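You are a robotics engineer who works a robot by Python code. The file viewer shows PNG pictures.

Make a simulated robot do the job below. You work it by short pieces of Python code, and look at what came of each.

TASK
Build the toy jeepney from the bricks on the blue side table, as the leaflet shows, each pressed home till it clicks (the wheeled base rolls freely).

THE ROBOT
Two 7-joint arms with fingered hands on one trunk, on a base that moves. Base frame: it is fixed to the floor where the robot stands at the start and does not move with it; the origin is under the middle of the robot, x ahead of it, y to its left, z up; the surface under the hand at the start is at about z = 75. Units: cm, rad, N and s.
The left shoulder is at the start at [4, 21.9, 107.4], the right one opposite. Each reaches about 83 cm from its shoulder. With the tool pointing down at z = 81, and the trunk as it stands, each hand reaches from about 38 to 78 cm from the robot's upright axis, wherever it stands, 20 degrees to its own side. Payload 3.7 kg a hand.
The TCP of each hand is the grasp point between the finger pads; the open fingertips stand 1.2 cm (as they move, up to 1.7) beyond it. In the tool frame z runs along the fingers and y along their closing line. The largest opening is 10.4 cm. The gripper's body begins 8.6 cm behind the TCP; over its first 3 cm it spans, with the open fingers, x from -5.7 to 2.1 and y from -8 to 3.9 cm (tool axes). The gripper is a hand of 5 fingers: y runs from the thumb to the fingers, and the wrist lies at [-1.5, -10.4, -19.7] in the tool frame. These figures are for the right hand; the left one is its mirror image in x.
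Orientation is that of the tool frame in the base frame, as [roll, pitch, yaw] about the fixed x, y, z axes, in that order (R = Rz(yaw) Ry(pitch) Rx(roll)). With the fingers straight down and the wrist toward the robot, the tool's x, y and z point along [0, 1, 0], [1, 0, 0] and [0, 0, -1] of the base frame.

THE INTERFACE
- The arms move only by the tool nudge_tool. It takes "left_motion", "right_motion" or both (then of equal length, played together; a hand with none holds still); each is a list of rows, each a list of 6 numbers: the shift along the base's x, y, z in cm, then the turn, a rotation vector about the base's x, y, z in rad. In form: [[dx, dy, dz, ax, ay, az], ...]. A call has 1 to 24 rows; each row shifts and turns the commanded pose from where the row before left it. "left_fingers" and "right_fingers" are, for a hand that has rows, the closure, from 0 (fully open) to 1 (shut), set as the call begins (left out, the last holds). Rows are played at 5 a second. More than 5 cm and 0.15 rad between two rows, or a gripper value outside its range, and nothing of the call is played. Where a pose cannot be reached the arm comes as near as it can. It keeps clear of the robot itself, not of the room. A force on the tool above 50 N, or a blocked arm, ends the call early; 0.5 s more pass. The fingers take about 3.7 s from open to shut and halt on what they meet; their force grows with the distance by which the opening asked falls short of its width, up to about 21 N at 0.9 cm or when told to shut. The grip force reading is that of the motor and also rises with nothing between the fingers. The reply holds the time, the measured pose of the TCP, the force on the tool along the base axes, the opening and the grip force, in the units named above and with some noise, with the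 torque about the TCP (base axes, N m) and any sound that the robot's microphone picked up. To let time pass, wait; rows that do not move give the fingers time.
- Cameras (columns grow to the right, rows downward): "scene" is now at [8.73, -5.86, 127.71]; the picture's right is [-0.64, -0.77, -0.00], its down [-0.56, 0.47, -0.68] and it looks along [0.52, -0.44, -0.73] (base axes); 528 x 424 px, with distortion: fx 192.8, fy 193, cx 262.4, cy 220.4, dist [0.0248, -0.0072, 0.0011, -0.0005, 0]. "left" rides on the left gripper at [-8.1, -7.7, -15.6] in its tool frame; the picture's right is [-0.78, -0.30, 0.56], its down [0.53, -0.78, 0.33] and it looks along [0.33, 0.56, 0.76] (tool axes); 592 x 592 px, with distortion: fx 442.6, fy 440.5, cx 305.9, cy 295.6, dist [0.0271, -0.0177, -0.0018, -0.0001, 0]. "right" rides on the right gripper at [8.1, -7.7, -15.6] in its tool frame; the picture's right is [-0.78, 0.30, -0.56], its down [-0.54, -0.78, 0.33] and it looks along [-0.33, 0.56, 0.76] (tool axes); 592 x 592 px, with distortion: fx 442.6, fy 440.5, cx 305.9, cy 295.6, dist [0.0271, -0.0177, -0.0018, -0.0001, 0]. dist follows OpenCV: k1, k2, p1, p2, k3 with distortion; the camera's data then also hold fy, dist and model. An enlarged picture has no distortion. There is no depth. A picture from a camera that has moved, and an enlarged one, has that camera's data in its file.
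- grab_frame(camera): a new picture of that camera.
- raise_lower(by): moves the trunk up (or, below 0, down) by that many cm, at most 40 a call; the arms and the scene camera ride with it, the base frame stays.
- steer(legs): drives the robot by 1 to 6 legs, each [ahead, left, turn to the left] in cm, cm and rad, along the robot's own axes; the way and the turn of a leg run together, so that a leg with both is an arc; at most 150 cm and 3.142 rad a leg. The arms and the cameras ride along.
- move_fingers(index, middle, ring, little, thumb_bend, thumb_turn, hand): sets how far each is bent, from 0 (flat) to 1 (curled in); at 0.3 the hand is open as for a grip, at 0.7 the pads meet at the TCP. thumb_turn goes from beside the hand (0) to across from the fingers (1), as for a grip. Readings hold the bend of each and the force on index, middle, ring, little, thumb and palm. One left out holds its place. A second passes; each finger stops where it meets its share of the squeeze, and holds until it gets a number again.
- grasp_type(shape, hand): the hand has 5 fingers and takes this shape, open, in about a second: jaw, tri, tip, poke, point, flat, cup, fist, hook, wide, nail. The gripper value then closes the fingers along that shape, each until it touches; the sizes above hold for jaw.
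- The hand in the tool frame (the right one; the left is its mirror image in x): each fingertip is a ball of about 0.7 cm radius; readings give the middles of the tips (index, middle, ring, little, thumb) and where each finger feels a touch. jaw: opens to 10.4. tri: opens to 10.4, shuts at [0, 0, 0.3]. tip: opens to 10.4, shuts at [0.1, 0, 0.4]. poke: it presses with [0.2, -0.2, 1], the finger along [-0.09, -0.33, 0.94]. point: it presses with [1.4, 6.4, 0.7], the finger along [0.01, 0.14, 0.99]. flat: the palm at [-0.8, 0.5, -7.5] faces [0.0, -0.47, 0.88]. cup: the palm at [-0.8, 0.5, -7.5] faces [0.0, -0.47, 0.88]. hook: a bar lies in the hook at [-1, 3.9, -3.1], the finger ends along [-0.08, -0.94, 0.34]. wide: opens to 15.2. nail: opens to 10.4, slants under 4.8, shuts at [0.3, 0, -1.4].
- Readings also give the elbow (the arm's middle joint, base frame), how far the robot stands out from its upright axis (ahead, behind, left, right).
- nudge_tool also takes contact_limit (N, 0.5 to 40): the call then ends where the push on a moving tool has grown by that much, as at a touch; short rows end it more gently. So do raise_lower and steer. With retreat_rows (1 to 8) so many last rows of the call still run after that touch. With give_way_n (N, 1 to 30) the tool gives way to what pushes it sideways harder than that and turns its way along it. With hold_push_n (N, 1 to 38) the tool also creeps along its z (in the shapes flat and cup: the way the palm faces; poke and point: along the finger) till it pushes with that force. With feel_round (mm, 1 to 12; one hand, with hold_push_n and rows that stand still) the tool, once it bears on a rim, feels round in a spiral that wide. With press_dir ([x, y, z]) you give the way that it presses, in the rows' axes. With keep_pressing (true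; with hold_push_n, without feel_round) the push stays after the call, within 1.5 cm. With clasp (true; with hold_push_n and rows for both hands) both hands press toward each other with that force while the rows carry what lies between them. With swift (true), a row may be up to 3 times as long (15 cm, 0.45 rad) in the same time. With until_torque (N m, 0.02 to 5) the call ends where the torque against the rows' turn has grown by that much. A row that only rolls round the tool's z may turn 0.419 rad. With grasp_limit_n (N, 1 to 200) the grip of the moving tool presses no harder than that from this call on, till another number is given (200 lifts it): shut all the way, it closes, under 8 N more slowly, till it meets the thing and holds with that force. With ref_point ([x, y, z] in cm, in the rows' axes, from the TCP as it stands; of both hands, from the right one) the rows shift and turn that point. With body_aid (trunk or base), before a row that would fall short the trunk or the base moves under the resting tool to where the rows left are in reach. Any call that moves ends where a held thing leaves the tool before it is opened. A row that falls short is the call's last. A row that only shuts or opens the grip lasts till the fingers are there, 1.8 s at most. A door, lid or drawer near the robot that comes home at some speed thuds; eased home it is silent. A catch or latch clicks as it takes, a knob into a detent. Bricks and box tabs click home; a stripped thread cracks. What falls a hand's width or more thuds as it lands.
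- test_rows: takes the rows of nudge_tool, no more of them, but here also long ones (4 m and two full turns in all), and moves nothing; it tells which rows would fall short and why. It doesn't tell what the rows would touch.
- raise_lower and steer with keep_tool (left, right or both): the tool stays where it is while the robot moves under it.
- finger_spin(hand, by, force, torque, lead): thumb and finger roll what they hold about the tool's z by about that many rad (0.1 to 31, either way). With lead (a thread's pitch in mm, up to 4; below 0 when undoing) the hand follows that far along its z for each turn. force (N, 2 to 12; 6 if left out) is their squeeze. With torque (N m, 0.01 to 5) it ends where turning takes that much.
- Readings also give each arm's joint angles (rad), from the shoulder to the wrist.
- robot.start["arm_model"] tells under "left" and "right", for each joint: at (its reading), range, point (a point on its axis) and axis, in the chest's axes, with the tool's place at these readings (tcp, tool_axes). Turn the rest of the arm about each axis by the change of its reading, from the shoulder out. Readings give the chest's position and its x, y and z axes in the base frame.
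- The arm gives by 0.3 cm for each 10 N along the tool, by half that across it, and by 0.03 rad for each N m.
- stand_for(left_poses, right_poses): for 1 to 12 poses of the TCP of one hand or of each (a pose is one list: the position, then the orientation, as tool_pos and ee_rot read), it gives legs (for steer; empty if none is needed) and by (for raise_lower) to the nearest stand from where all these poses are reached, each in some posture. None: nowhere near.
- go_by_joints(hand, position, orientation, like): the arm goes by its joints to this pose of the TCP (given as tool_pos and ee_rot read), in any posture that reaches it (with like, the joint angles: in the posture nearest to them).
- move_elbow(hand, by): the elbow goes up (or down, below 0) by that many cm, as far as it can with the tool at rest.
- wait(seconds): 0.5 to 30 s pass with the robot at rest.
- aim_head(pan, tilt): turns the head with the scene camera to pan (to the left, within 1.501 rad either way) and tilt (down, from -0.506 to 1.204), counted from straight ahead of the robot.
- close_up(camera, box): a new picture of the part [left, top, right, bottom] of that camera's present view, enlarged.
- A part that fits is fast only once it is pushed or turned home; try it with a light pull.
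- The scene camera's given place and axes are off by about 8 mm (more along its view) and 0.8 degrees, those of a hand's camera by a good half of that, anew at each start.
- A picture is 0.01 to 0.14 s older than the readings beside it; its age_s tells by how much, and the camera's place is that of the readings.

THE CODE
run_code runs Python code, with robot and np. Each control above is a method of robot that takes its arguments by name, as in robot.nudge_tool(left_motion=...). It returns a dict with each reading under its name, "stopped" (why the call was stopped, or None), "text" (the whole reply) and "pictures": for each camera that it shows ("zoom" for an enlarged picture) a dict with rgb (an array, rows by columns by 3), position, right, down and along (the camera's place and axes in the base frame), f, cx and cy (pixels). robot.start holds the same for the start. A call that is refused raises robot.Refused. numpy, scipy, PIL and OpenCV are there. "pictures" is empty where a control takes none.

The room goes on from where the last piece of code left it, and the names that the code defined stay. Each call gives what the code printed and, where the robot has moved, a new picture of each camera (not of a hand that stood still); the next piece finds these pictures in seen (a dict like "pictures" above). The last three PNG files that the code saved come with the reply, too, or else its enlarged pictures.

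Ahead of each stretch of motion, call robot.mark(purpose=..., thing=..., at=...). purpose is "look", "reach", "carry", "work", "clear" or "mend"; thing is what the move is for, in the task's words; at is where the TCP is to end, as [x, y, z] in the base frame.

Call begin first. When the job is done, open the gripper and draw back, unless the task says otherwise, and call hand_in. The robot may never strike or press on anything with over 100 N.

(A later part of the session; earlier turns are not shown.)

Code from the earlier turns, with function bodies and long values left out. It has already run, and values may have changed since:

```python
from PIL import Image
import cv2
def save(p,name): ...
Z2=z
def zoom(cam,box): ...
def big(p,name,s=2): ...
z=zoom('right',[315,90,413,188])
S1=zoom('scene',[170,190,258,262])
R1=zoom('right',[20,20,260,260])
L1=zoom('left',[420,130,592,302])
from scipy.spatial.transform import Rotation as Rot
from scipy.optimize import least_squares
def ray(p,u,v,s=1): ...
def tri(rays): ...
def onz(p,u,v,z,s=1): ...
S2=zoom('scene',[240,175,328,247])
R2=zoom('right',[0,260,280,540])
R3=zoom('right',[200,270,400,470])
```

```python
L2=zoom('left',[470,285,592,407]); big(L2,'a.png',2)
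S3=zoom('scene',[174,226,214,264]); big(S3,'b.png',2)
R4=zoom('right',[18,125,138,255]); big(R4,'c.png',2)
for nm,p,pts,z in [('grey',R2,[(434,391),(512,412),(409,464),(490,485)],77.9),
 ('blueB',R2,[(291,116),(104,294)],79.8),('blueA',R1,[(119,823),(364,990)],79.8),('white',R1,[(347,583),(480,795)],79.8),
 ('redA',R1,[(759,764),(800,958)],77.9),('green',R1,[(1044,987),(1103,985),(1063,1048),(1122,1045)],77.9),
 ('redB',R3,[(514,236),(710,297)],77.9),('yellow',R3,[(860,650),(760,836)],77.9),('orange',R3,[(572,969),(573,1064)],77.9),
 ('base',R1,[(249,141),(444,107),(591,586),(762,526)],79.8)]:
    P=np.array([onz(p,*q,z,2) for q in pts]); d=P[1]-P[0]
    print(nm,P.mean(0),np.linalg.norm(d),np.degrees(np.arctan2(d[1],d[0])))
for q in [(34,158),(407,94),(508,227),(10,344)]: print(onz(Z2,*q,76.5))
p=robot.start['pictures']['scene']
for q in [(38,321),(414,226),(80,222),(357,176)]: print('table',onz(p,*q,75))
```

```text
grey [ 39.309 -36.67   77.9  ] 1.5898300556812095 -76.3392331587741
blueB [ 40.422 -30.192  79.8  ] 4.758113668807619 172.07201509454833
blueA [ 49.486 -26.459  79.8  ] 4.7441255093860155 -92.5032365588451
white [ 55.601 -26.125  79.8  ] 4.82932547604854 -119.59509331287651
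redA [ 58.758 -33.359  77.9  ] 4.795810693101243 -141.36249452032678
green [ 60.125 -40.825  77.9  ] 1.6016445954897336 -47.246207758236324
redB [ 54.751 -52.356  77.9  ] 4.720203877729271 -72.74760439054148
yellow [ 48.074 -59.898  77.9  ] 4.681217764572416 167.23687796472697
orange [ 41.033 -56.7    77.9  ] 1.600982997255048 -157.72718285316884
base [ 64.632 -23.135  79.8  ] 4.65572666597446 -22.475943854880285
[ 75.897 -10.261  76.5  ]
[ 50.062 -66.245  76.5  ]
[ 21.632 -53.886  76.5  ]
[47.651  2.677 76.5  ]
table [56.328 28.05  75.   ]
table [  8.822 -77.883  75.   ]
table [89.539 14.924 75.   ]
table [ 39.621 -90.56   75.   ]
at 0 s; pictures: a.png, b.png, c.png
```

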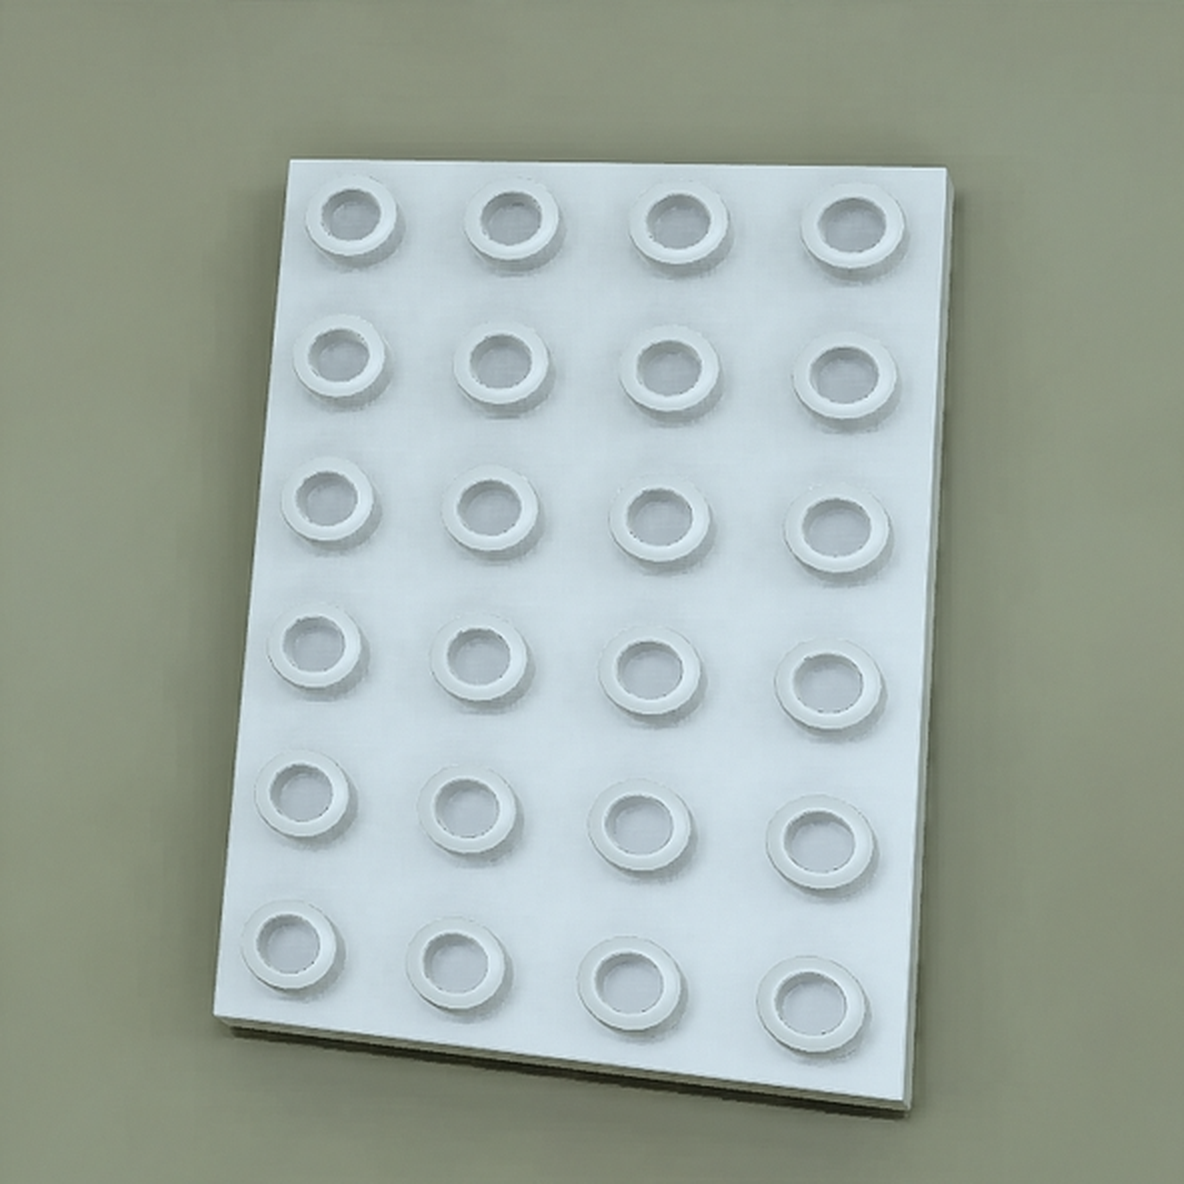

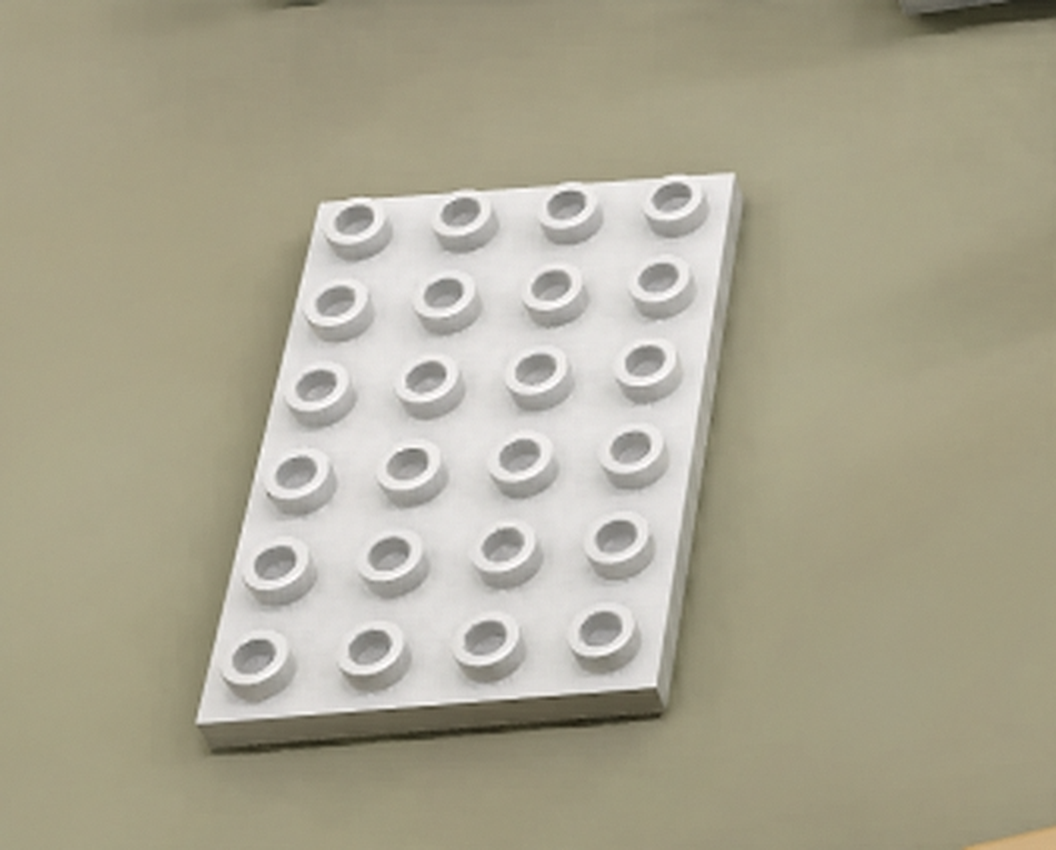

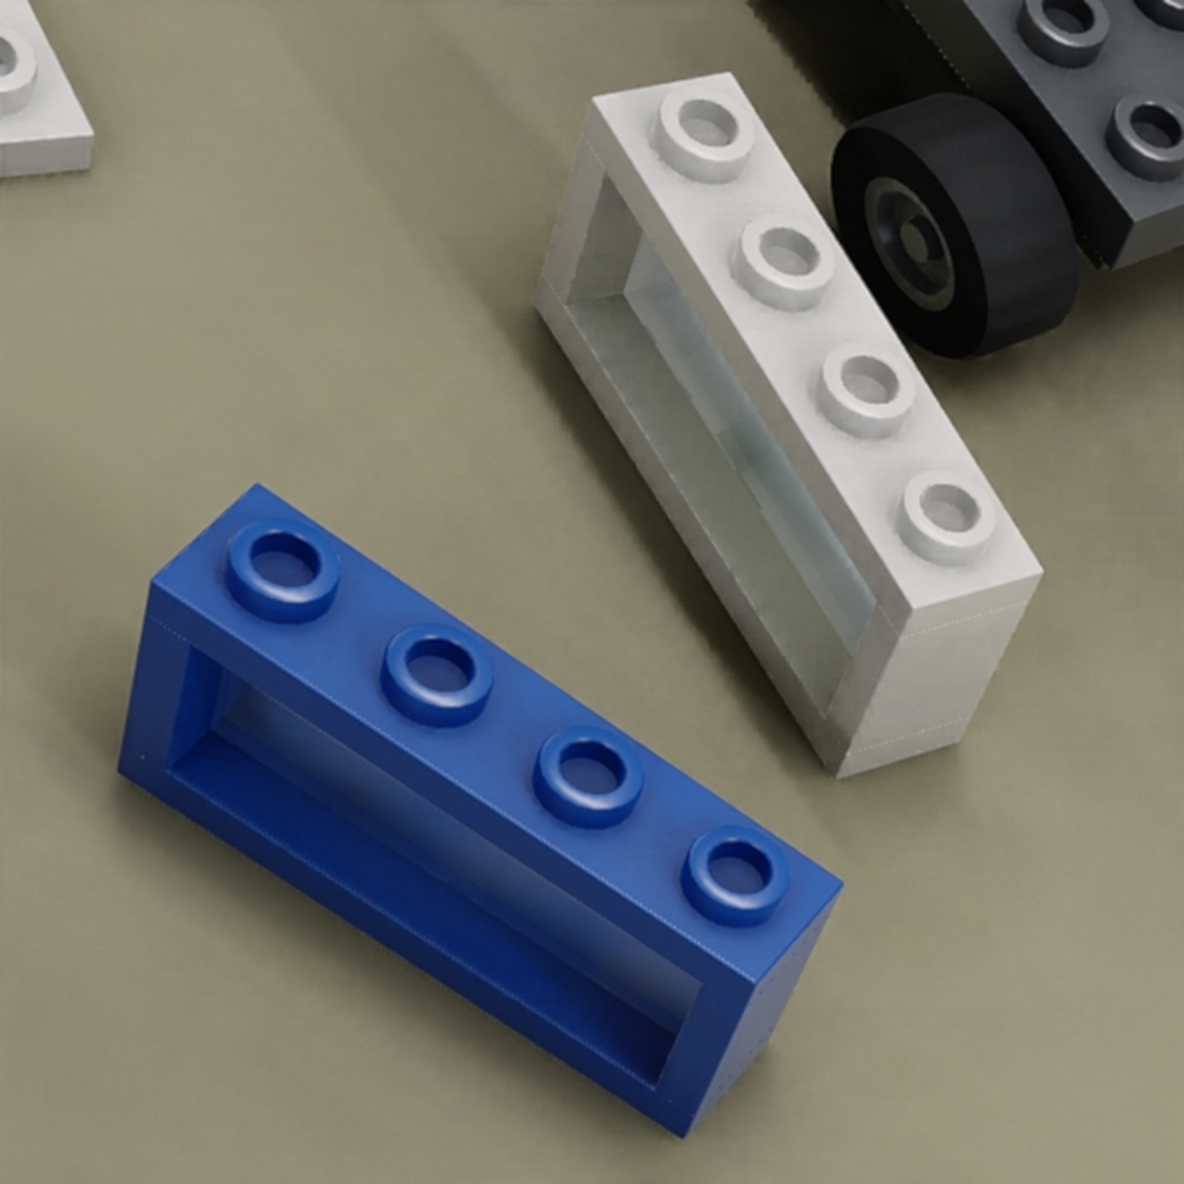

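```python
PIT=1.6
DIM={'base':(8,4),'grey':(2,2),'yellow':(4,2),'redA':(4,1),'redB':(4,1),'blueA':(4,1),'blueB':(4,1),'white':(4,1),'roof':(6,4),'green':(2,2),'orange':(4,1),'spare':(2,2)}
init={'base':(64.6,-23.1,66.3),'grey':(39.3,-36.7,13.7),'yellow':(47.9,-60.7,-12.8),'redA':(58.8,-33.4,38.6),'redB':(54.75,-52.4,-72.7),'blueA':(49.5,-26.5,87.5),'blueB':(40.4,-30.2,-8),'white':(55.6,-26.1,60.4),'green':(60.1,-40.8,-47.2),'orange':(39.55,-57.3,22.3)}
P=np.array([onz(L2,*q,76.5,2) for q in [(351,215),(288,944),(811,1003),(853,225)]]);d=P[0]-P[1];init['roof']=(*P.mean(0)[:2],np.degrees(np.arctan2(d[1],d[0])))
P=np.array([onz(R2,*q,77.9,2) for q in [(720,951),(653,1008),(697,1075),(763,1018)]]);d=P[0]-P[1];init['spare']=(*P.mean(0)[:2],np.degrees(np.arctan2(d[1],d[0])))
def studs(n):
    a,b=DIM[n]; return np.array([[(i-(a-1)/2)*PIT,(j-(b-1)/2)*PIT,0] for i in range(a) for j in range(b)])
def Rz(d): return Rot.from_euler('z',d,degrees=True).as_matrix()
clk=[('right',R2,'grey',[(434,391),(512,412),(409,464),(490,485)]),('right',R2,'blueB',[(291,116),(104,294)]),('right',R2,'spare',[(720,951),(653,1008),(697,1075),(763,1018)]),
('right',R1,'blueA',[(119,823),(364,990)]),('right',R1,'white',[(347,583),(480,795)]),('right',R1,'redA',[(759,764),(800,958)]),('right',R1,'green',[(1044,987),(1103,985),(1063,1048),(1122,1045)]),
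('right',R3,'redB',[(514,236),(710,297)]),('right',R3,'yellow',[(860,650),(760,836)]),('right',R3,'orange',[(572,969),(573,1064)]),('right',R1,'base',[(249,141),(444,107),(591,586),(762,526)]),
('left',L1,'base',[(448,679),(408,428),(1145,491),(1073,222)]),('left',L2,'roof',[(351,215),(288,944),(811,1003),(853,225)]),
('scene',S3,'roof',[(356,218),(673,196),(254,656),(601,628)]),('scene',S1,'base',[(147,291),(142,190),(492,123),(513,215)]),('scene',S1,'white',[(489,316),(650,293)]),('scene',S1,'blueA',[(620,453),(762,377)]),
('scene',S1,'redA',[(649,185),(789,204)]),('scene',S1,'green',[(858,65),(903,68),(849,93),(895,97)]),('scene',S2,'blueB',[(125,657),(215,771)]),('scene',S2,'grey',[(364,635),(409,659),(332,669),(378,694)]),
('scene',S2,'spare',[(772,635),(823,626),(791,676),(843,667)]),('scene',S2,'redB',[(371,231),(438,160)]),('scene',S2,'yellow',[(651,161),(688,149),(729,235),(767,221)]),('scene',S2,'orange',[(760,329),(901,372)])]
z0={n:77.9 for n in DIM}; z0.update(base=79.8,blueA=79.8,blueB=79.8,white=79.8,roof=76.6)
obs=[]
for cam,p,n,pts in clk:
    W=np.array([onz(p,*q,z0[n],2) for q in pts]); c=np.array([*init[n][:2],z0[n]])
    if cam=='scene': W=W-W.mean(0)+c
    S=studs(n); SW=S@Rz(init[n][2]).T+c
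    for q,w in zip(pts,W):
        k=np.argmin(np.linalg.norm(SW-w,axis=1)); obs.append((cam,p,n,S[k],((q[0]+.5)/2-.5,(q[1]+.5)/2-.5)))
def camRT(p): return np.array([p['right'],p['down'],p['along']]).T, np.array(p['position'],float)
def proj(p,X,cor=None):
    R,t=camRT(p); Y=(np.atleast_2d(X)-t)@R
    if cor is not None: Y=(Y-cor[:3])@Rot.from_rotvec(cor[3:6]).as_matrix()
    return np.c_[p['cx']+p['f']*Y[:,0]/Y[:,2],p['cy']+p['f']*Y[:,1]/Y[:,2]]
names=list(DIM); cams=['scene','right','left']
def unpack(x):
    C={c:x[6*i:6*i+6] for i,c in enumerate(cams)}
    zb,zbase,zroof=x[18:21]
    O={}
    for i,n in enumerate(names):
        z=zb
        if n in('blueA','blueB','white'): z=zb+x[21]
        if n=='base': z=zbase
        if n=='roof': z=zroof
        O[n]=np.array([x[22+3*i],x[23+3*i],z,x[24+3*i]])
    return C,O
def res(x):
    C,O=unpack(x); r=[]
    for cam,p,n,s,q in obs:
        r+=list((proj(p,Rz(O[n][3])@s+O[n][:3],C[cam])[0]-q)/0.4)
    for c in cams:
        k=1 if c=='scene' else .55
        r+=list(C[c][:3]/(0.6*k))+list(C[c][3:]/(0.009*k))
    return np.array(r)
x0=np.r_[np.zeros(18),77.9,79.8,76.6,1.92,np.ravel([init[n] for n in names])]
s=least_squares(res,x0); C,O=unpack(s.x); print(np.abs(s.fun).max(),s.fun.std())
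for k in C: print(k,C[k])
for k in O: print(k,O[k])
```

```text
2.465668713549697 0.7962602562504613
scene [ 0.78  -0.356 -0.627  0.018  0.007  0.003]
right [ 0.227 -0.227 -0.593 -0.001  0.005 -0.005]
left [ 0.396  0.075  0.814  0.002  0.    -0.001]
base [ 65.469 -22.932  79.421  67.682]
grey [ 39.383 -36.818  78.089  13.721]
yellow [ 48.205 -61.189  78.089 -12.692]
redA [ 59.044 -33.431  78.089  38.867]
redB [ 55.11  -52.712  78.089 -72.492]
blueA [ 49.601 -26.471  80.062  87.899]
blueB [ 40.461 -30.249  80.062  -7.802]
white [ 55.771 -26.132  80.062  61.021]
roof [ 52.672 -13.746  76.995 -34.914]
green [ 60.478 -40.977  78.089 -47.182]
orange [ 39.731 -57.781  78.089  22.971]
spare [ 31.495 -46.929  78.089 -28.857]
at 0 s; pictures: none, as the robot has not moved
```

```python
from scipy.ndimage import map_coordinates, gaussian_filter
SH=dict(hs=0.36,ri=0.29,ro=0.48,gap=0.01)
H={n:1.92 for n in DIM}; H.update(blueA=3.84,blueB=3.84,white=3.84,roof=0.64,base=0.96)
def T_(R,t):
    T=np.eye(4);T[:3,:3]=R;T[:3,3]=t;return T
def ap(T,X): return np.asarray(X)@T[:3,:3].T+T[:3,3]
inv=np.linalg.inv
W={n:T_(Rz(O[n][3]),O[n][:3]-[0,0,0.36]) for n in DIM}
def model(n,sh=None,h=None):
    sh=sh or SH; h=h or H[n]; a=DIM[n][0]*PIT/2-sh['gap']; b=DIM[n][1]*PIT/2-sh['gap']
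    P=[];D=[];K=[]
    cs=[(-a,-b),(a,-b),(a,b),(-a,b)]
    for i in range(4):
        p=np.array(cs[i]);q=np.array(cs[(i+1)%4]);m=DIM[n][i%2]*8
        for t in (np.arange(m)+.5)/m:
            for z,k in((0,0),(-h,1)):
                P.append([*(p+(q-p)*t),z]);D.append([*(q-p)/np.linalg.norm(q-p),0]);K.append(k)
        m=max(3,int(round(H[n]/0.2)))
        for t in (np.arange(m)+.5)/m:
            P.append([*p,-h*t]);D.append([0,0,1]);K.append(2)
    for s_ in studs(n):
        for an in np.arange(12)*np.pi/6:
            P.append(s_+[sh['ri']*np.cos(an),sh['ri']*np.sin(an),sh['hs']]);D.append([-np.sin(an),np.cos(an),0]);K.append(3)
    return np.array(P),np.array(D),np.array(K)
def campos(p,cor):
    R,t=camRT(p); return t+R@cor[:3]
def hitbox(o,X,lo,hi):
    d=X-o; L=np.linalg.norm(d,axis=1); d=d/L[:,None]; d=np.where(np.abs(d)<1e-9,1e-9,d)
    t1=(lo-o)/d;t2=(hi-o)/d; tn=np.minimum(t1,t2).max(1); tf=np.maximum(t1,t2).min(1)
    return (tn<tf)&(tn<L-0.01)&(tf>0)
def visible(o,X,world,K=None,me=None):
    v=np.ones(len(X),bool)
    for n,T in world.items():
        Ti=inv(T); a,b=np.array(DIM[n])*PIT/2; ol=ap(Ti,o); Xl=ap(Ti,X)
        if not hitbox(ol,Xl,np.array([-a-1,-b-2,-H[n]-3]),np.array([a+1,b+2,.6])).any(): continue
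        e=0.03 if n==me else -0.03
        v&=~hitbox(ol,Xl,np.array([-a+e,-b+e,-H[n]+e]),np.array([a-e,b-e,-e]))
        if n=='base':
            for sx in(-1,1):
                for sy in(-1,1):
                    c=np.array([sx*4.9,sy*4.0,-1.7]); v&=~hitbox(ol,Xl,c-[1.4,.7,1.3],c+[1.4,.7,1.3])
        S=studs(n)[:,:2]
        for zz in (0.1,0.22,SH['hs']):
            t=(zz-ol[2])/(Xl[:,2]-ol[2]); Q=ol[:2]+(Xl[:,:2]-ol[:2])*t[:,None]
            hit=(np.linalg.norm(Q[:,None]-S[None],axis=2).min(1)<0.56)&(Xl[:,2]<zz-0.02)
            v&=~hit
    return v
def prep(p):
    if 'g' not in p: p['g']=np.stack([gaussian_filter(np.sqrt(p['rgb'][...,c].astype(float)+4)*16,0.8) for c in range(3)],-1)
    return p['g']
def match(p,cor,n,world,rng,thr=2.0):
    P,D,K=model(n); T=world[n]; X=ap(T,P); u=proj(p,X,cor); t=proj(p,ap(T,P+0.01*D),cor)-u
    tl=np.linalg.norm(t,axis=1); t/=tl[:,None]+1e-12; nr=np.c_[-t[:,1],t[:,0]]
    g=prep(p); hh,ww=g.shape[:2]
    v=visible(campos(p,cor),X,world,K,n)&(u[:,0]>rng+2)&(u[:,0]<ww-rng-3)&(u[:,1]>rng+2)&(u[:,1]<hh-rng-3)
    if 'mask' in p:
        v&=~p['mask'][np.clip(u[:,1].astype(int),0,hh-1),np.clip(u[:,0].astype(int),0,ww-1)]
    idx=np.where(v)[0]
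    if len(idx)==0: return idx,np.zeros((0,2)),np.zeros((0,2))
    ss=np.arange(-rng-1,rng+1.01,0.5)
    prof=0
    for a in(-1,0,1):
        Q=u[idx,None]+nr[idx,None]*ss[None,:,None]+a*t[idx,None]*np.where(K[idx]==3,0.7,1.5)[:,None,None]
        prof=prof+np.stack([map_coordinates(g[...,c],[Q[...,1],Q[...,0]],order=1) for c in range(3)],-1)/3
    gr=np.linalg.norm(prof[:,2:]-prof[:,:-2],axis=2); s2=ss[1:-1]
    pk=np.zeros_like(gr); m=(gr[:,1:-1]>=gr[:,:-2])&(gr[:,1:-1]>=gr[:,2:]); pk[:,1:-1]=np.where(m,gr[:,1:-1],0)
    sc=pk*np.exp(-0.5*(s2/(0.8*rng))**2); j=np.clip(sc.argmax(1),1,len(s2)-2); ii=np.arange(len(idx))
    ok=pk[ii,j]>thr
    a,b,c=gr[ii,j-1],gr[ii,j],gr[ii,j+1]; off=s2[j]+0.5*np.clip(0.5*(a-c)/(a-2*b+c-1e-9),-1,1)
    return idx[ok],(u[idx]+nr[idx]*off[:,None])[ok],nr[idx][ok]
def dT(T,x):
    return T_(Rot.from_rotvec(x[3:6]).as_matrix()@T[:3,:3],T[:3,3]+x[:3])
def fit(views,group,world,free=(0,1,5),rngs=(8,5,3,2),verbose=True):
    # views: list of (pic,cor); group: names that move as one
    world=dict(world); free=list(free)
    for rng in rngs:
        T0=world[group[0]]; rel={n:inv(T0)@world[n] for n in group}; M=[]
        for p,cor in views:
            for n in group:
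                i,q,nr=match(p,cor,n,world,rng)
                if len(i): M.append((p,cor,ap(rel[n],model(n)[0][i]),q,nr))
        def f(y):
            x=np.zeros(6);x[free]=y;T=dT(T0,x)
            return np.concatenate([((proj(p,ap(T,P),cor)-q)*nr).sum(1) for p,cor,P,q,nr in M])
        s=least_squares(f,np.zeros(len(free)),loss='cauchy',f_scale=max(0.5,rng/4))
        x=np.zeros(6);x[free]=s.x;T=dT(T0,x)
        for n in group: world[n]=T@rel[n]
    if verbose: print(group[0],ps(world[group[0]]),'n',len(s.fun),'med',round(float(np.median(np.abs(s.fun))),2))
    return world
def ps(T): return np.r_[T[:3,3],Rot.from_matrix(T[:3,:3]).as_euler('xyz',degrees=True)]
def overlay(p,cor,world,ns,name,s=2):
    im=cv2.resize(p['rgb'],None,fx=s,fy=s,interpolation=cv2.INTER_CUBIC)
    for n in ns:
        P,D,K=model(n);X=ap(world[n],P);v=visible(campos(p,cor),X,world,K,n)
        for u in proj(p,X[v],cor):
            if np.abs(u).max()<5000: cv2.circle(im,tuple(int(round(c*8)) for c in ((u+.5)*s-.5)),10,(255,0,255),-1,cv2.LINE_AA,3)
    if name: Image.fromarray(im).save(name)
    return im
KD={'scene':(192.8,193,262.4,220.4,[0.0248,-0.0072,0.0011,-0.0005,0],528,424),'right':(442.6,440.5,305.9,295.6,[0.0271,-0.0177,-0.0018,-0.0001,0],592,592)};KD['left']=KD['right']
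def zoom_on(cam,X,pic,pad=1.25):
    fx,fy,cx,cy,dist,w,h=KD[cam];R,t=camRT(pic);cor=C[cam]
    Y=((np.atleast_2d(X)-t)@R-cor[:3])@Rot.from_rotvec(cor[3:]).as_matrix()
    u=cv2.projectPoints(Y,np.zeros(3),np.zeros(3),np.array([[fx,0,cx],[0,fy,cy],[0,0,1]]),np.array(dist))[0][:,0]
    c=(u.max(0)+u.min(0))/2; k=max(((u.max(0)-u.min(0))*pad/[w,h]).max(),1/6); k=min(k,0.95); hw=np.array([w,h])*k/2
    c=np.clip(c,hw,np.array([w,h])-hw)
    return zoom(cam,[int(round(v)) for v in (*(c-hw),*(c+hw))])
V0={}
for n in DIM:
    X=ap(W[n],model(n)[0])
    for cam in cams:
        if cam=='left' and n not in('base','roof'): continue
        if cam=='right' and n=='roof': continue
        V0[cam,n]=zoom_on(cam,X,robot.start['pictures'][cam])
overlay(V0['right','redA'],C['right'],W,['redA'],'a.png')
overlay(V0['right','base'],C['right'],W,['base'],'b.png')
overlay(V0['scene','roof'],C['scene'],W,['roof'],'c.png')
```

```text
at 0 s; pictures: a.png, b.png, c.png
```

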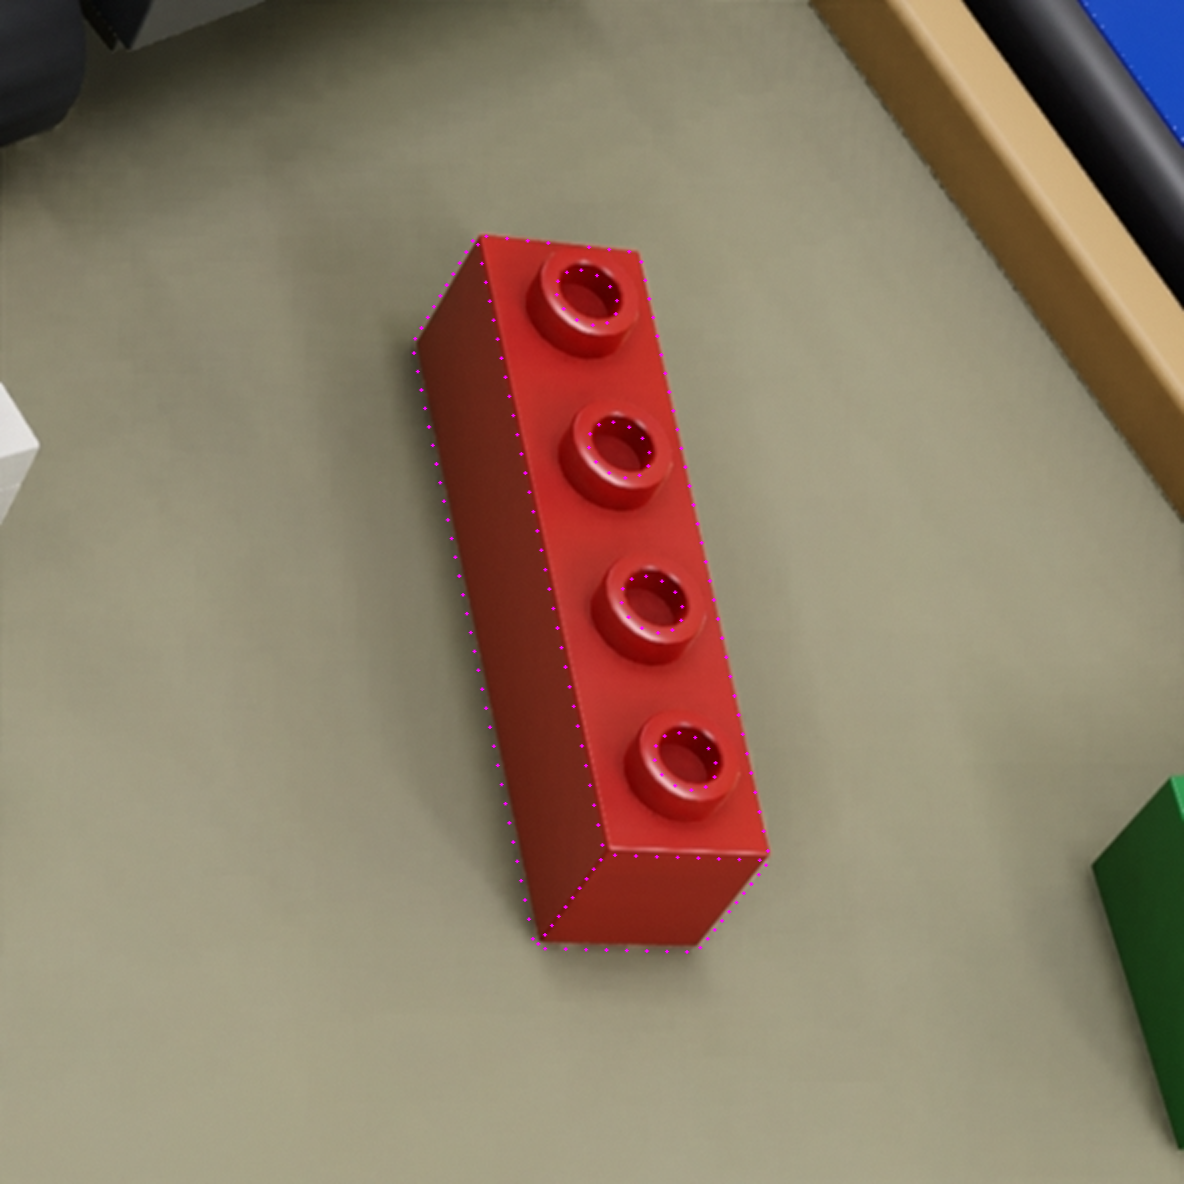

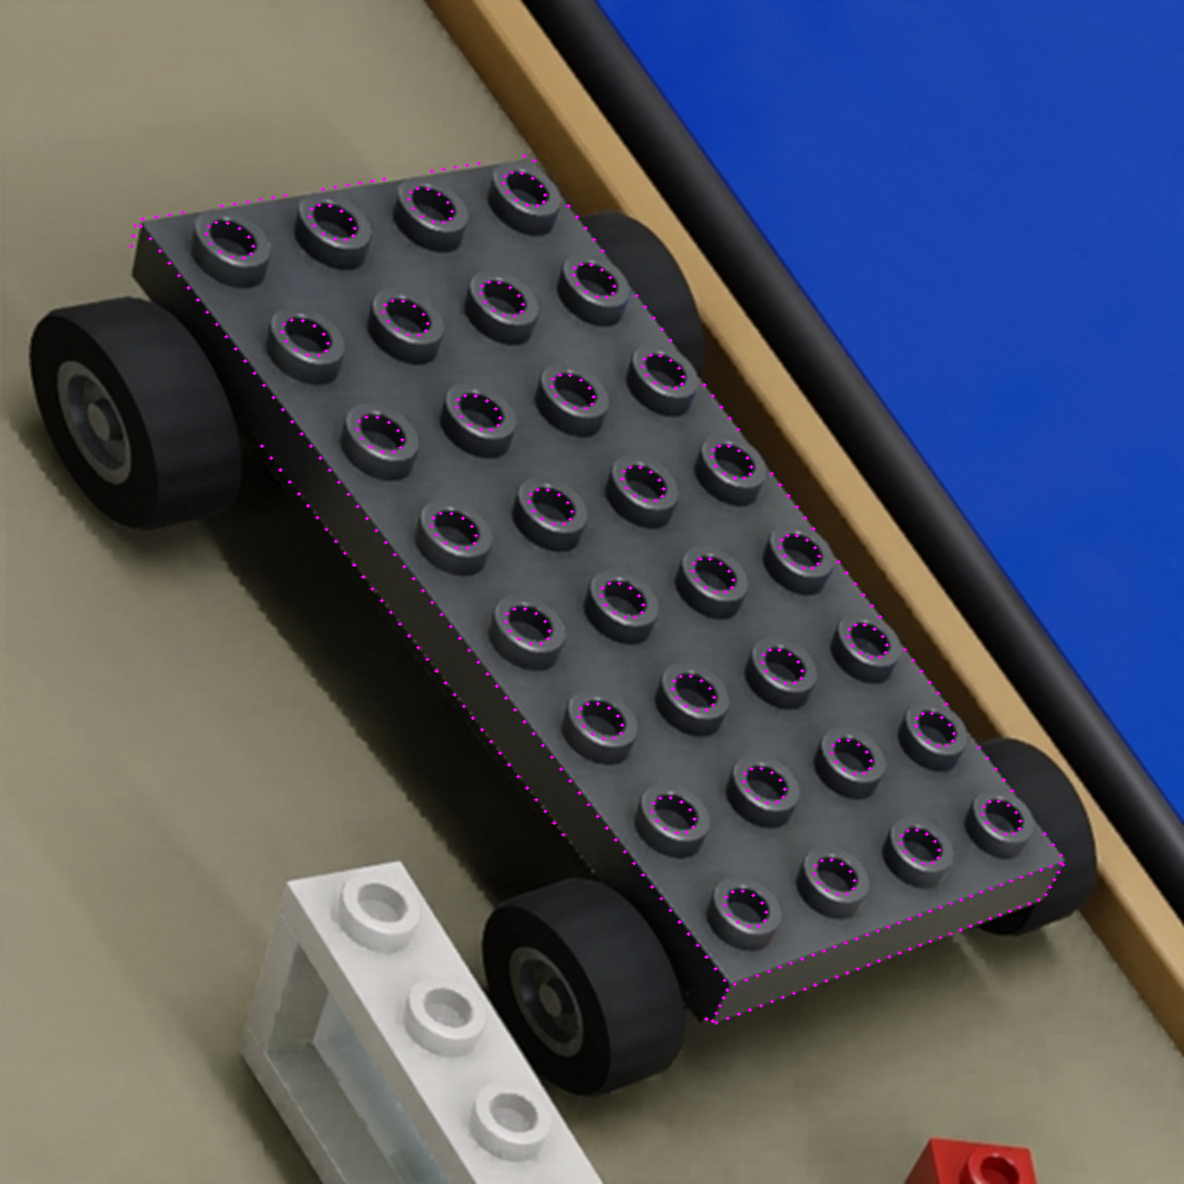

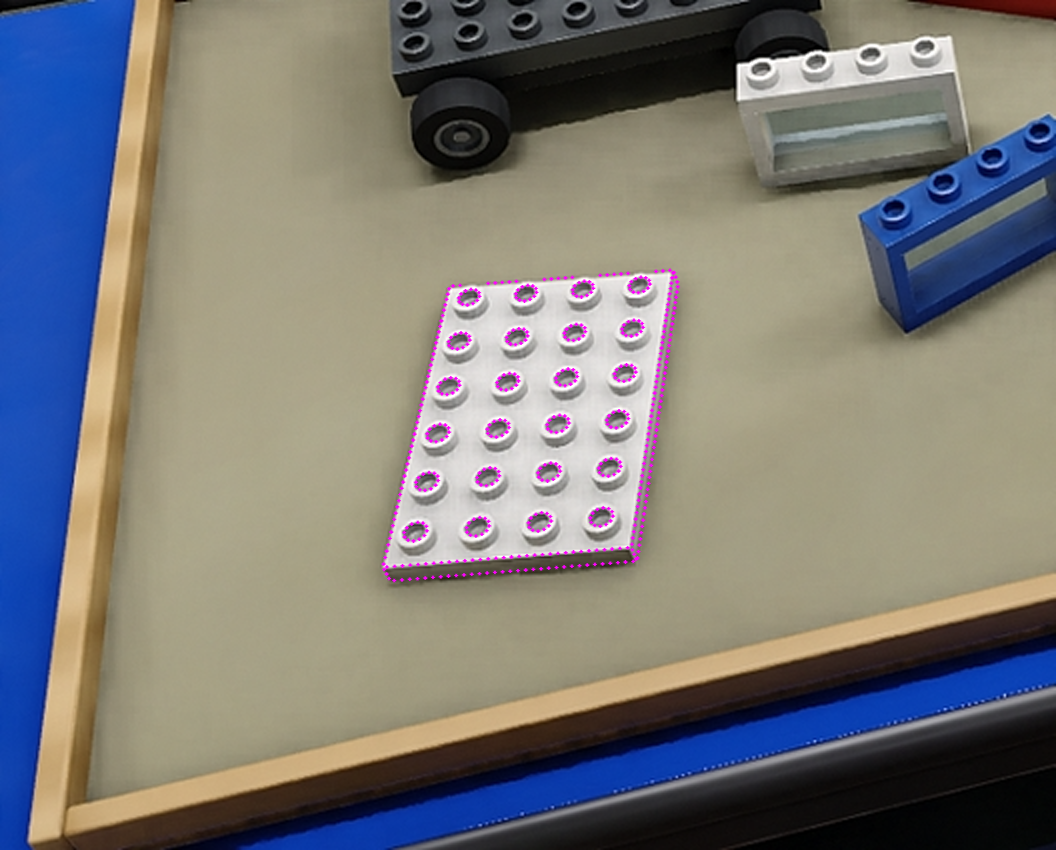

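```python
import time
t0=time.time()
def unp2(x):
    Cc={c:x[6*i:6*i+6] for i,c in enumerate(cams)}
    zm,hb,hw,hr,zbase,hs,ri,gap,hbase=x[18:27]
    hh={n:hb for n in DIM};hh.update(blueA=hw,blueB=hw,white=hw,roof=hr,base=hbase)
    Ww={n:T_(Rz(x[29+3*i]),[x[27+3*i],x[28+3*i],zbase if n=='base' else zm+hh[n]]) for i,n in enumerate(names)}
    return Cc,Ww,dict(hs=hs,ri=ri,ro=.48,gap=gap),hh
x=np.r_[C['scene'],C['right'],C['left'],75.85,1.92,3.84,.64,79.06,.36,.29,.01,.96,np.ravel([O[n][[0,1,3]] for n in names])]
for rng in (5,3,2):
    Cc,Ww,SH,H=unp2(x); M=[]
    for (cam,n),p in V0.items():
        i,q,nr=match(p,Cc[cam],n,Ww,rng); M.append((cam,n,p,i,q,nr))
    def f(x):
        Cc,Ww,sh,hh=unp2(x); mod={n:ap(Ww[n],model(n,sh,hh[n])[0]) for n in names}
        r=[((proj(p,mod[n][i],Cc[cam])-q)*nr).sum(1) for cam,n,p,i,q,nr in M]
        r=np.concatenate(r); r=np.sign(r)*np.sqrt(np.log1p(r**2))
        pr=[np.r_[Cc[c][:3]/(0.6*k),Cc[c][3:]/(0.009*k)] for c,k in zip(cams,(1,.55,.55))]
        return np.r_[r,np.ravel(pr)]
    s=least_squares(f,x,x_scale='jac',max_nfev=12); x=s.x; print(len(s.fun),np.median(np.abs(s.fun)),time.time()-t0)
C,W,SH,H=unp2(x); print(C,SH,H,x[18])
for n in W: print(n,ps(W[n]))
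```

```text
6721 0.2576888646432267 17.00988459587097
6579 0.23242632147487507 35.20550560951233
6544 0.22856849659043402 45.395445346832275
{'scene': array([ 0.919, -0.405, -0.664,  0.018,  0.006,  0.003]), 'right': array([ 0.12 ,  0.022, -0.623,  0.003,  0.006, -0.004]), 'left': array([ 0.208, -0.155,  0.906, -0.003,  0.004,  0.001])} {'hs': np.float64(0.4153125652401399), 'ri': np.float64(0.2938805495678877), 'ro': 0.48, 'gap': np.float64(0.02805888377395288)} {'base': np.float64(1.0096873122354029), 'grey': np.float64(1.8860204648194834), 'yellow': np.float64(1.8860204648194834), 'redA': np.float64(1.8860204648194834), 'redB': np.float64(1.8860204648194834), 'blueA': np.float64(3.8182061384738173), 'blueB': np.float64(3.8182061384738173), 'white': np.float64(3.8182061384738173), 'roof': np.float64(0.6704602933881958), 'green': np.float64(1.8860204648194834), 'orange': np.float64(1.8860204648194834), 'spare': np.float64(1.8860204648194834)} 75.9060119189905
base [ 65.395 -22.904  79.097   0.      0.     67.643]
grey [ 39.287 -36.825  77.792   0.      0.     13.923]
yellow [ 48.156 -61.17   77.792   0.      0.    -12.801]
redA [ 58.972 -33.395  77.792   0.      0.     38.996]
redB [ 55.057 -52.69   77.792   0.      0.    -72.533]
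blueA [ 49.522 -26.463  79.724   0.      0.     88.128]
blueB [ 40.378 -30.269  79.724   0.      0.     -7.615]
white [ 55.688 -26.108  79.724   0.      0.     60.747]
roof [ 52.642 -13.721  76.576   0.      0.    -34.911]
green [ 60.439 -40.948  77.792   0.      0.    -46.607]
orange [ 39.672 -57.768  77.792   0.      0.     23.608]
spare [ 31.411 -46.915  77.792   0.      0.    -28.64 ]
at 0 s; pictures: none, as the robot has not moved
```

```python
SH=dict(hs=0.415,ri=0.294,ro=.48,gap=0.025); H={n:1.9 for n in DIM}; H.update(blueA=3.82,blueB=3.82,white=3.82,roof=0.64,base=1.0)
ZM=75.9
def Rt(psi):
    a=np.radians(psi); y=np.array([np.cos(a),np.sin(a),0]); z=np.array([0,0,-1.]); return np.c_[np.cross(y,z),y,z]
def pose6(p,R): return [*map(float,p),*map(float,Rot.from_matrix(R).as_euler('xyz'))]
def onzc(p,cam,u,v,z,s=1):
    u=(u+0.5)/s-0.5; v=(v+0.5)/s-0.5
    R,t=camRT(p); cor=C[cam]; d=R@Rot.from_rotvec(cor[3:]).as_matrix()@np.array([(u-p['cx'])/p['f'],(v-p['cy'])/p['f'],1]); o=campos(p,cor); return o+d*(z-o[2])/d[2]
picks={'grey':13.9,'yellow':-12.8,'redA':-51,'redB':17.5,'blueB':82.4,'roof':55,'orange':-66.4}
poses=[pose6(W[n][:3,3],Rt(a)) for n,a in picks.items()]+[pose6([66.5,-20,81],Rt(-22.4)),pose6([67.5,-23.8,88],Rt(-22.4)),pose6([66.3,-20.7,85],Rt(67.6)),pose6([66.3,-20.7,91],Rt(67.6))]
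print(robot.stand_for(right_poses=poses)['text'])
F=zoom('scene',[120,250,340,424]); big(F,'a.png',2)
print('rim inner bottom',onzc(S2,'scene',790,127,ZM,2),onzc(S2,'scene',110,245,ZM,2),onzc(R3,'right',925,632,ZM,2),onzc(R3,'right',472,3,ZM,2),onzc(L1,'left',5,490,ZM,2))
for z in (76.9,77.1,77.3):print('rim inner top',z,onzc(S2,'scene',793,102,z,2),onzc(L1,'left',5,460,z,2))
```

```text
legs: [[15.0, 0.0, 0.0]]
by: 0.0
rim inner bottom [ 50.648 -69.067  75.9  ] [ 61.938 -44.497  75.9  ] [ 53.135 -63.818  75.9  ] [ 60.129 -48.328  75.9  ] [ 76.175 -12.78   75.9  ]
rim inner top 76.9 [ 50.835 -69.212  76.9  ] [ 75.993 -13.103  76.9  ]
rim inner top 77.1 [ 50.669 -68.968  77.1  ] [ 75.837 -13.107  77.1  ]
rim inner top 77.3 [ 50.503 -68.725  77.3  ] [ 75.682 -13.11   77.3  ]
at 0 s; pictures: scene, a.png
```

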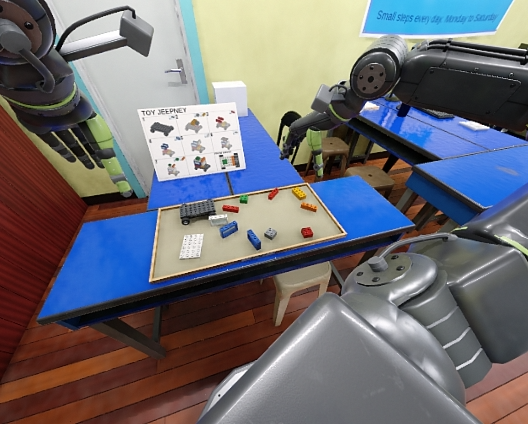

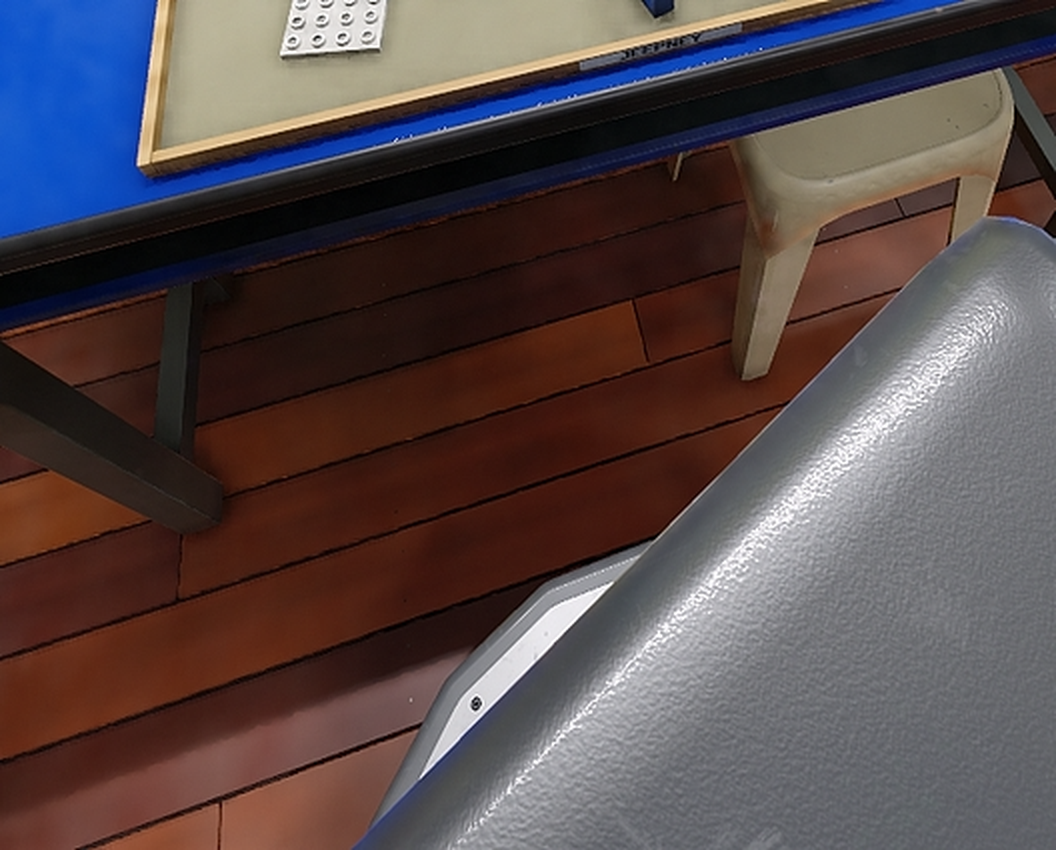

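```python
print('stool leg',onzc(F,'scene',752,378,0,2),'seat',onzc(F,'scene',790,215,42,2),'table foot',onzc(F,'scene',200,532,0,2))
for z in (20,30): print('own base',[onzc(F,'scene',*q,z,2) for q in [(650,541),(548,580),(445,682),(375,822)]])
print('table edge',onzc(F,'scene',5,262,74.5,2),onzc(F,'scene',1045,10,74.5,2))
AM=robot.start['arm_model']
def fk(q,hand='right'):
    m=AM[hand];T=np.eye(4);pts=[]
    for i in range(7):
        p=np.array(m['point'][i]);pts.append(ap(T,p));R=Rot.from_rotvec(np.array(m['axis'][i])*(q[i]-m['at'][i])).as_matrix()
        T=T@T_(R,p-R@p)
    return T@T_(np.array(m['tool_axes']).T,m['tcp']),np.array(pts)
def ik(Tt,q0,hand='right',w=0.02):
    lo,hi=np.array(AM[hand]['range']).T
    def f(q):
        T,_=fk(q,hand); u=(2*q-lo-hi)/(hi-lo)
        return np.r_[T[:3,3]-Tt[:3,3],20*Rot.from_matrix(T[:3,:3]@Tt[:3,:3].T).as_rotvec(),0.1*u**4,w*(q-q0)]
    s=least_squares(f,np.clip(q0,lo+1e-3,hi-1e-3),bounds=(lo,hi),max_nfev=60)
    return s.x,np.linalg.norm(s.fun[:6]),np.minimum(s.x-lo,hi-s.x).min()
q0=np.array(AM['right']['at'])
tests=[(n,W[n][:3,3],a) for n,a in picks.items()]+[('yel2',W['yellow'][:3,3],77),('or2',W['orange'][:3,3],113.6),('p1',[66.5,-20,81],-22.4),('p2',[67.5,-23.8,88],-22.4),('p3',[66.3,-20.7,85],67.6),('p4',[66.3,-20.7,91],67.6),('p5',[66.3,-20.7,85],-112.4)]
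for st in [(12,0,0,0),(14,3,0,-3),(14,0,-10,0)]:
    Tc=T_(Rz(st[2]),[st[0],st[1],107.35+st[3]]);print(st)
    for n,p,a in tests:
        q,e,mg=ik(inv(Tc)@T_(Rt(a),p),q0); print('  ',n,a,q,round(e,2),round(mg,2),ap(Tc,fk(q)[1][3]))
```

```text
stool leg [ 29.659 -36.582   0.   ] seat [ 30.553 -39.219  42.   ] table foot [58.629 22.215  0.   ]
own base [array([ 22.244, -14.704,  20.   ]), array([26.077, -5.576, 20.   ]), array([25.987,  5.433, 20.   ]), array([22.116, 14.205, 20.   ])]
own base [array([ 20.933, -13.944,  30.   ]), array([24.412, -5.658, 30.   ]), array([24.33 ,  4.336, 30.   ]), array([20.817, 12.299, 30.   ])]
table edge [49.204  9.303 74.5  ] [ 20.987 -51.102  74.5  ]
(12, 0, 0, 0)
   grey 13.9 [ 0.754  1.971 -1.438  2.417  0.704 -0.368  0.796] 0.0 0.1 [  8.918 -51.652 115.391]
   yellow -12.8 [ 0.612  1.801 -1.178  1.6    1.765 -0.377  0.015] 0.0 0.76 [ 13.441 -52.98  112.419]
   redA -51 [-1.065  2.383  0.515  1.977  1.004 -1.132  2.266] 0.0 0.09 [ 37.501 -42.773 117.488]
   redB 17.5 [ 0.34   1.563 -0.66   1.503  1.947 -0.672 -0.589] 0.0 0.92 [ 17.926 -53.397 106.658]
   blueB 82.4 [ 0.623  1.672 -0.98   2.168  2.08  -0.899 -1.216] 0.0 0.34 [ 15.931 -53.406 109.453]
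   roof 55 [ 0.761  0.952 -0.994  2.101  1.111 -1.035  0.036] 0.0 0.41 [ 30.368 -46.576  93.954]
   orange -66.4 [ 0.699  1.917 -1.305  2.091  0.737 -0.979  1.855] 0.0 0.42 [ 10.576 -52.16  114.719]
   yel2 77 [ 1.01   1.226 -1.016  0.544  2.026 -1.744 -2.06 ] 0.0 0.26 [ 26.928 -50.98  101.874]
   or2 113.6 [ 0.88   1.469 -1.148  1.061  2.069 -1.8   -2.422] 0.0 0.21 [ 20.35  -53.061 104.953]
   p1 -22.4 [-1.152  2.566  0.768  1.819  1.043 -0.984  1.863] 0.6 0.0 [ 41.508 -37.782 117.324]
   p2 -22.4 [-1.013  2.474  0.797  1.789  1.213 -1.023  1.62 ] 0.0 0.09 [ 38.542 -40.19  119.984]
   p3 67.6 [ 1.124  0.785 -0.94   1.429  1.615 -1.304 -0.685] 0.0 0.7 [ 37.708 -42.998  98.409]
   p4 67.6 [ 1.33   0.82  -1.078  1.427  1.739 -1.328 -0.635] 0.0 0.68 [ 38.433 -43.683 102.977]
   p5 -112.4 [-1.152  2.566  0.965  1.596  1.711 -1.55   2.815] 7.54 0.0 [ 41.511 -37.57  117.654]
(14, 3, 0, -3)
   grey 13.9 [ 0.792  2.143 -1.435  2.401  1.244 -0.275  0.261] 0.0 0.11 [  7.089 -46.401 115.609]
   yellow -12.8 [ 0.919  1.848 -1.366  1.542  1.899 -0.516 -0.199] 0.0 0.72 [ 12.78  -49.721 108.972]
   redA -51 [ 1.158  1.179 -1.327  2.062  0.737 -1.643  1.752] 0.0 0.36 [ 30.87  -47.275  99.404]
   redB 17.5 [ 0.733  1.648 -1.035  1.471  2.089 -0.736 -0.717] 0.0 0.77 [ 18.214 -50.441 105.752]
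   blueB 82.4 [ 0.99   1.795 -1.268  2.174  2.175 -1.021 -1.309] 0.0 0.34 [ 13.923 -50.028 107.88 ]
   roof 55 [ 0.758  1.092 -0.927  2.198  1.225 -1.036  0.011] 0.0 0.31 [ 29.825 -46.133  93.714]
   orange -66.4 [ 0.817  2.027 -1.362  2.061  0.848 -0.914  1.679] 0.0 0.45 [  9.316 -48.004 113.192]
   yel2 77 [ 1.229  1.18  -1.176  0.281  1.969 -1.878 -2.208] 0.01 0.13 [ 31.186 -47.322 100.643]
   or2 113.6 [ 0.999  1.507 -1.213  0.982  2.041 -1.903 -2.496] 0.0 0.1 [ 21.597 -50.224 103.011]
   p1 -22.4 [-1.052  2.473  0.744  1.911  1.074 -1.02   1.805] 0.0 0.09 [ 40.993 -37.276 115.996]
   p2 -22.4 [-0.876  2.378  0.734  1.867  1.264 -1.027  1.541] 0.0 0.19 [ 37.193 -39.618 118.647]
   p3 67.6 [ 1.191  0.907 -0.985  1.501  1.72  -1.32  -0.687] 0.0 0.69 [ 37.708 -42.666  97.814]
   p4 67.6 [-0.983  2.282  0.861  1.479  2.495 -0.939 -0.953] 0.0 0.17 [ 36.837 -41.711 115.544]
   p5 -112.4 [-1.152  2.566  1.012  1.558  1.709 -1.706  2.784] 4.69 0.0 [ 43.505 -34.527 114.736]
(14, 0, -10, 0)
   grey 13.9 [ 0.501  1.784 -1.066  2.39   0.852 -0.475  0.645] 0.0 0.12 [  7.147 -52.66  112.367]
   yellow -12.8 [ 0.369  1.563 -0.687  1.57   1.51  -0.609  0.087] 0.0 0.94 [ 10.569 -53.615 106.67 ]
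   redA -51 [-1.152  2.566  0.645  1.908  1.036 -1.118  2.225] 0.08 0.0 [ 36.445 -42.48  117.138]
   redB 17.5 [ 0.594  1.238 -0.621  1.455  1.593 -0.954 -0.498] 0.0 1.05 [ 16.611 -52.562  98.956]
   blueB 82.4 [ 0.475  1.347 -0.649  2.121  1.871 -1.178 -1.06 ] 0.0 0.39 [ 13.89  -53.147 100.939]
   roof 55 [ 0.886  0.765 -1.128  2.033  1.122 -1.071 -0.012] 0.0 0.48 [ 29.483 -45.757  92.922]
   orange -66.4 [ 0.424  1.723 -0.892  2.062  0.747 -1.099  1.746] 0.0 0.45 [  8.427 -53.105 111.042]
   yel2 77 [ 1.226  0.98  -1.187  0.415  1.965 -1.771 -2.091] 0.0 0.24 [ 27.757 -50.17  101.748]
   or2 113.6 [ 1.297  1.254 -1.544  1.008  2.053 -1.818 -2.41 ] 0.0 0.19 [ 20.177 -53.089 104.404]
   p1 -22.4 [ 1.04   0.452 -1.078  1.716  0.501 -1.634  1.187] 0.0 0.37 [ 37.339 -38.638  93.494]
   p2 -22.4 [-1.152  2.566  1.011  1.756  1.17  -1.044  1.551] 1.26 0.0 [ 36.54  -42.08  117.736]
   p3 67.6 [ 1.25   0.587 -1.112  1.332  1.663 -1.27  -0.727] 0.0 0.74 [ 37.191 -42.467  99.704]
   p4 67.6 [-1.152  2.566  0.967  1.374  2.55  -0.847 -0.991] 0.6 0.0 [ 36.539 -42.122 117.657]
   p5 -112.4 [-1.152  2.566  1.048  1.731  1.645 -1.427  2.8  ] 11.88 0.0 [ 36.539 -42.048 117.802]
at 0 s; pictures: none, as the robot has not moved
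```

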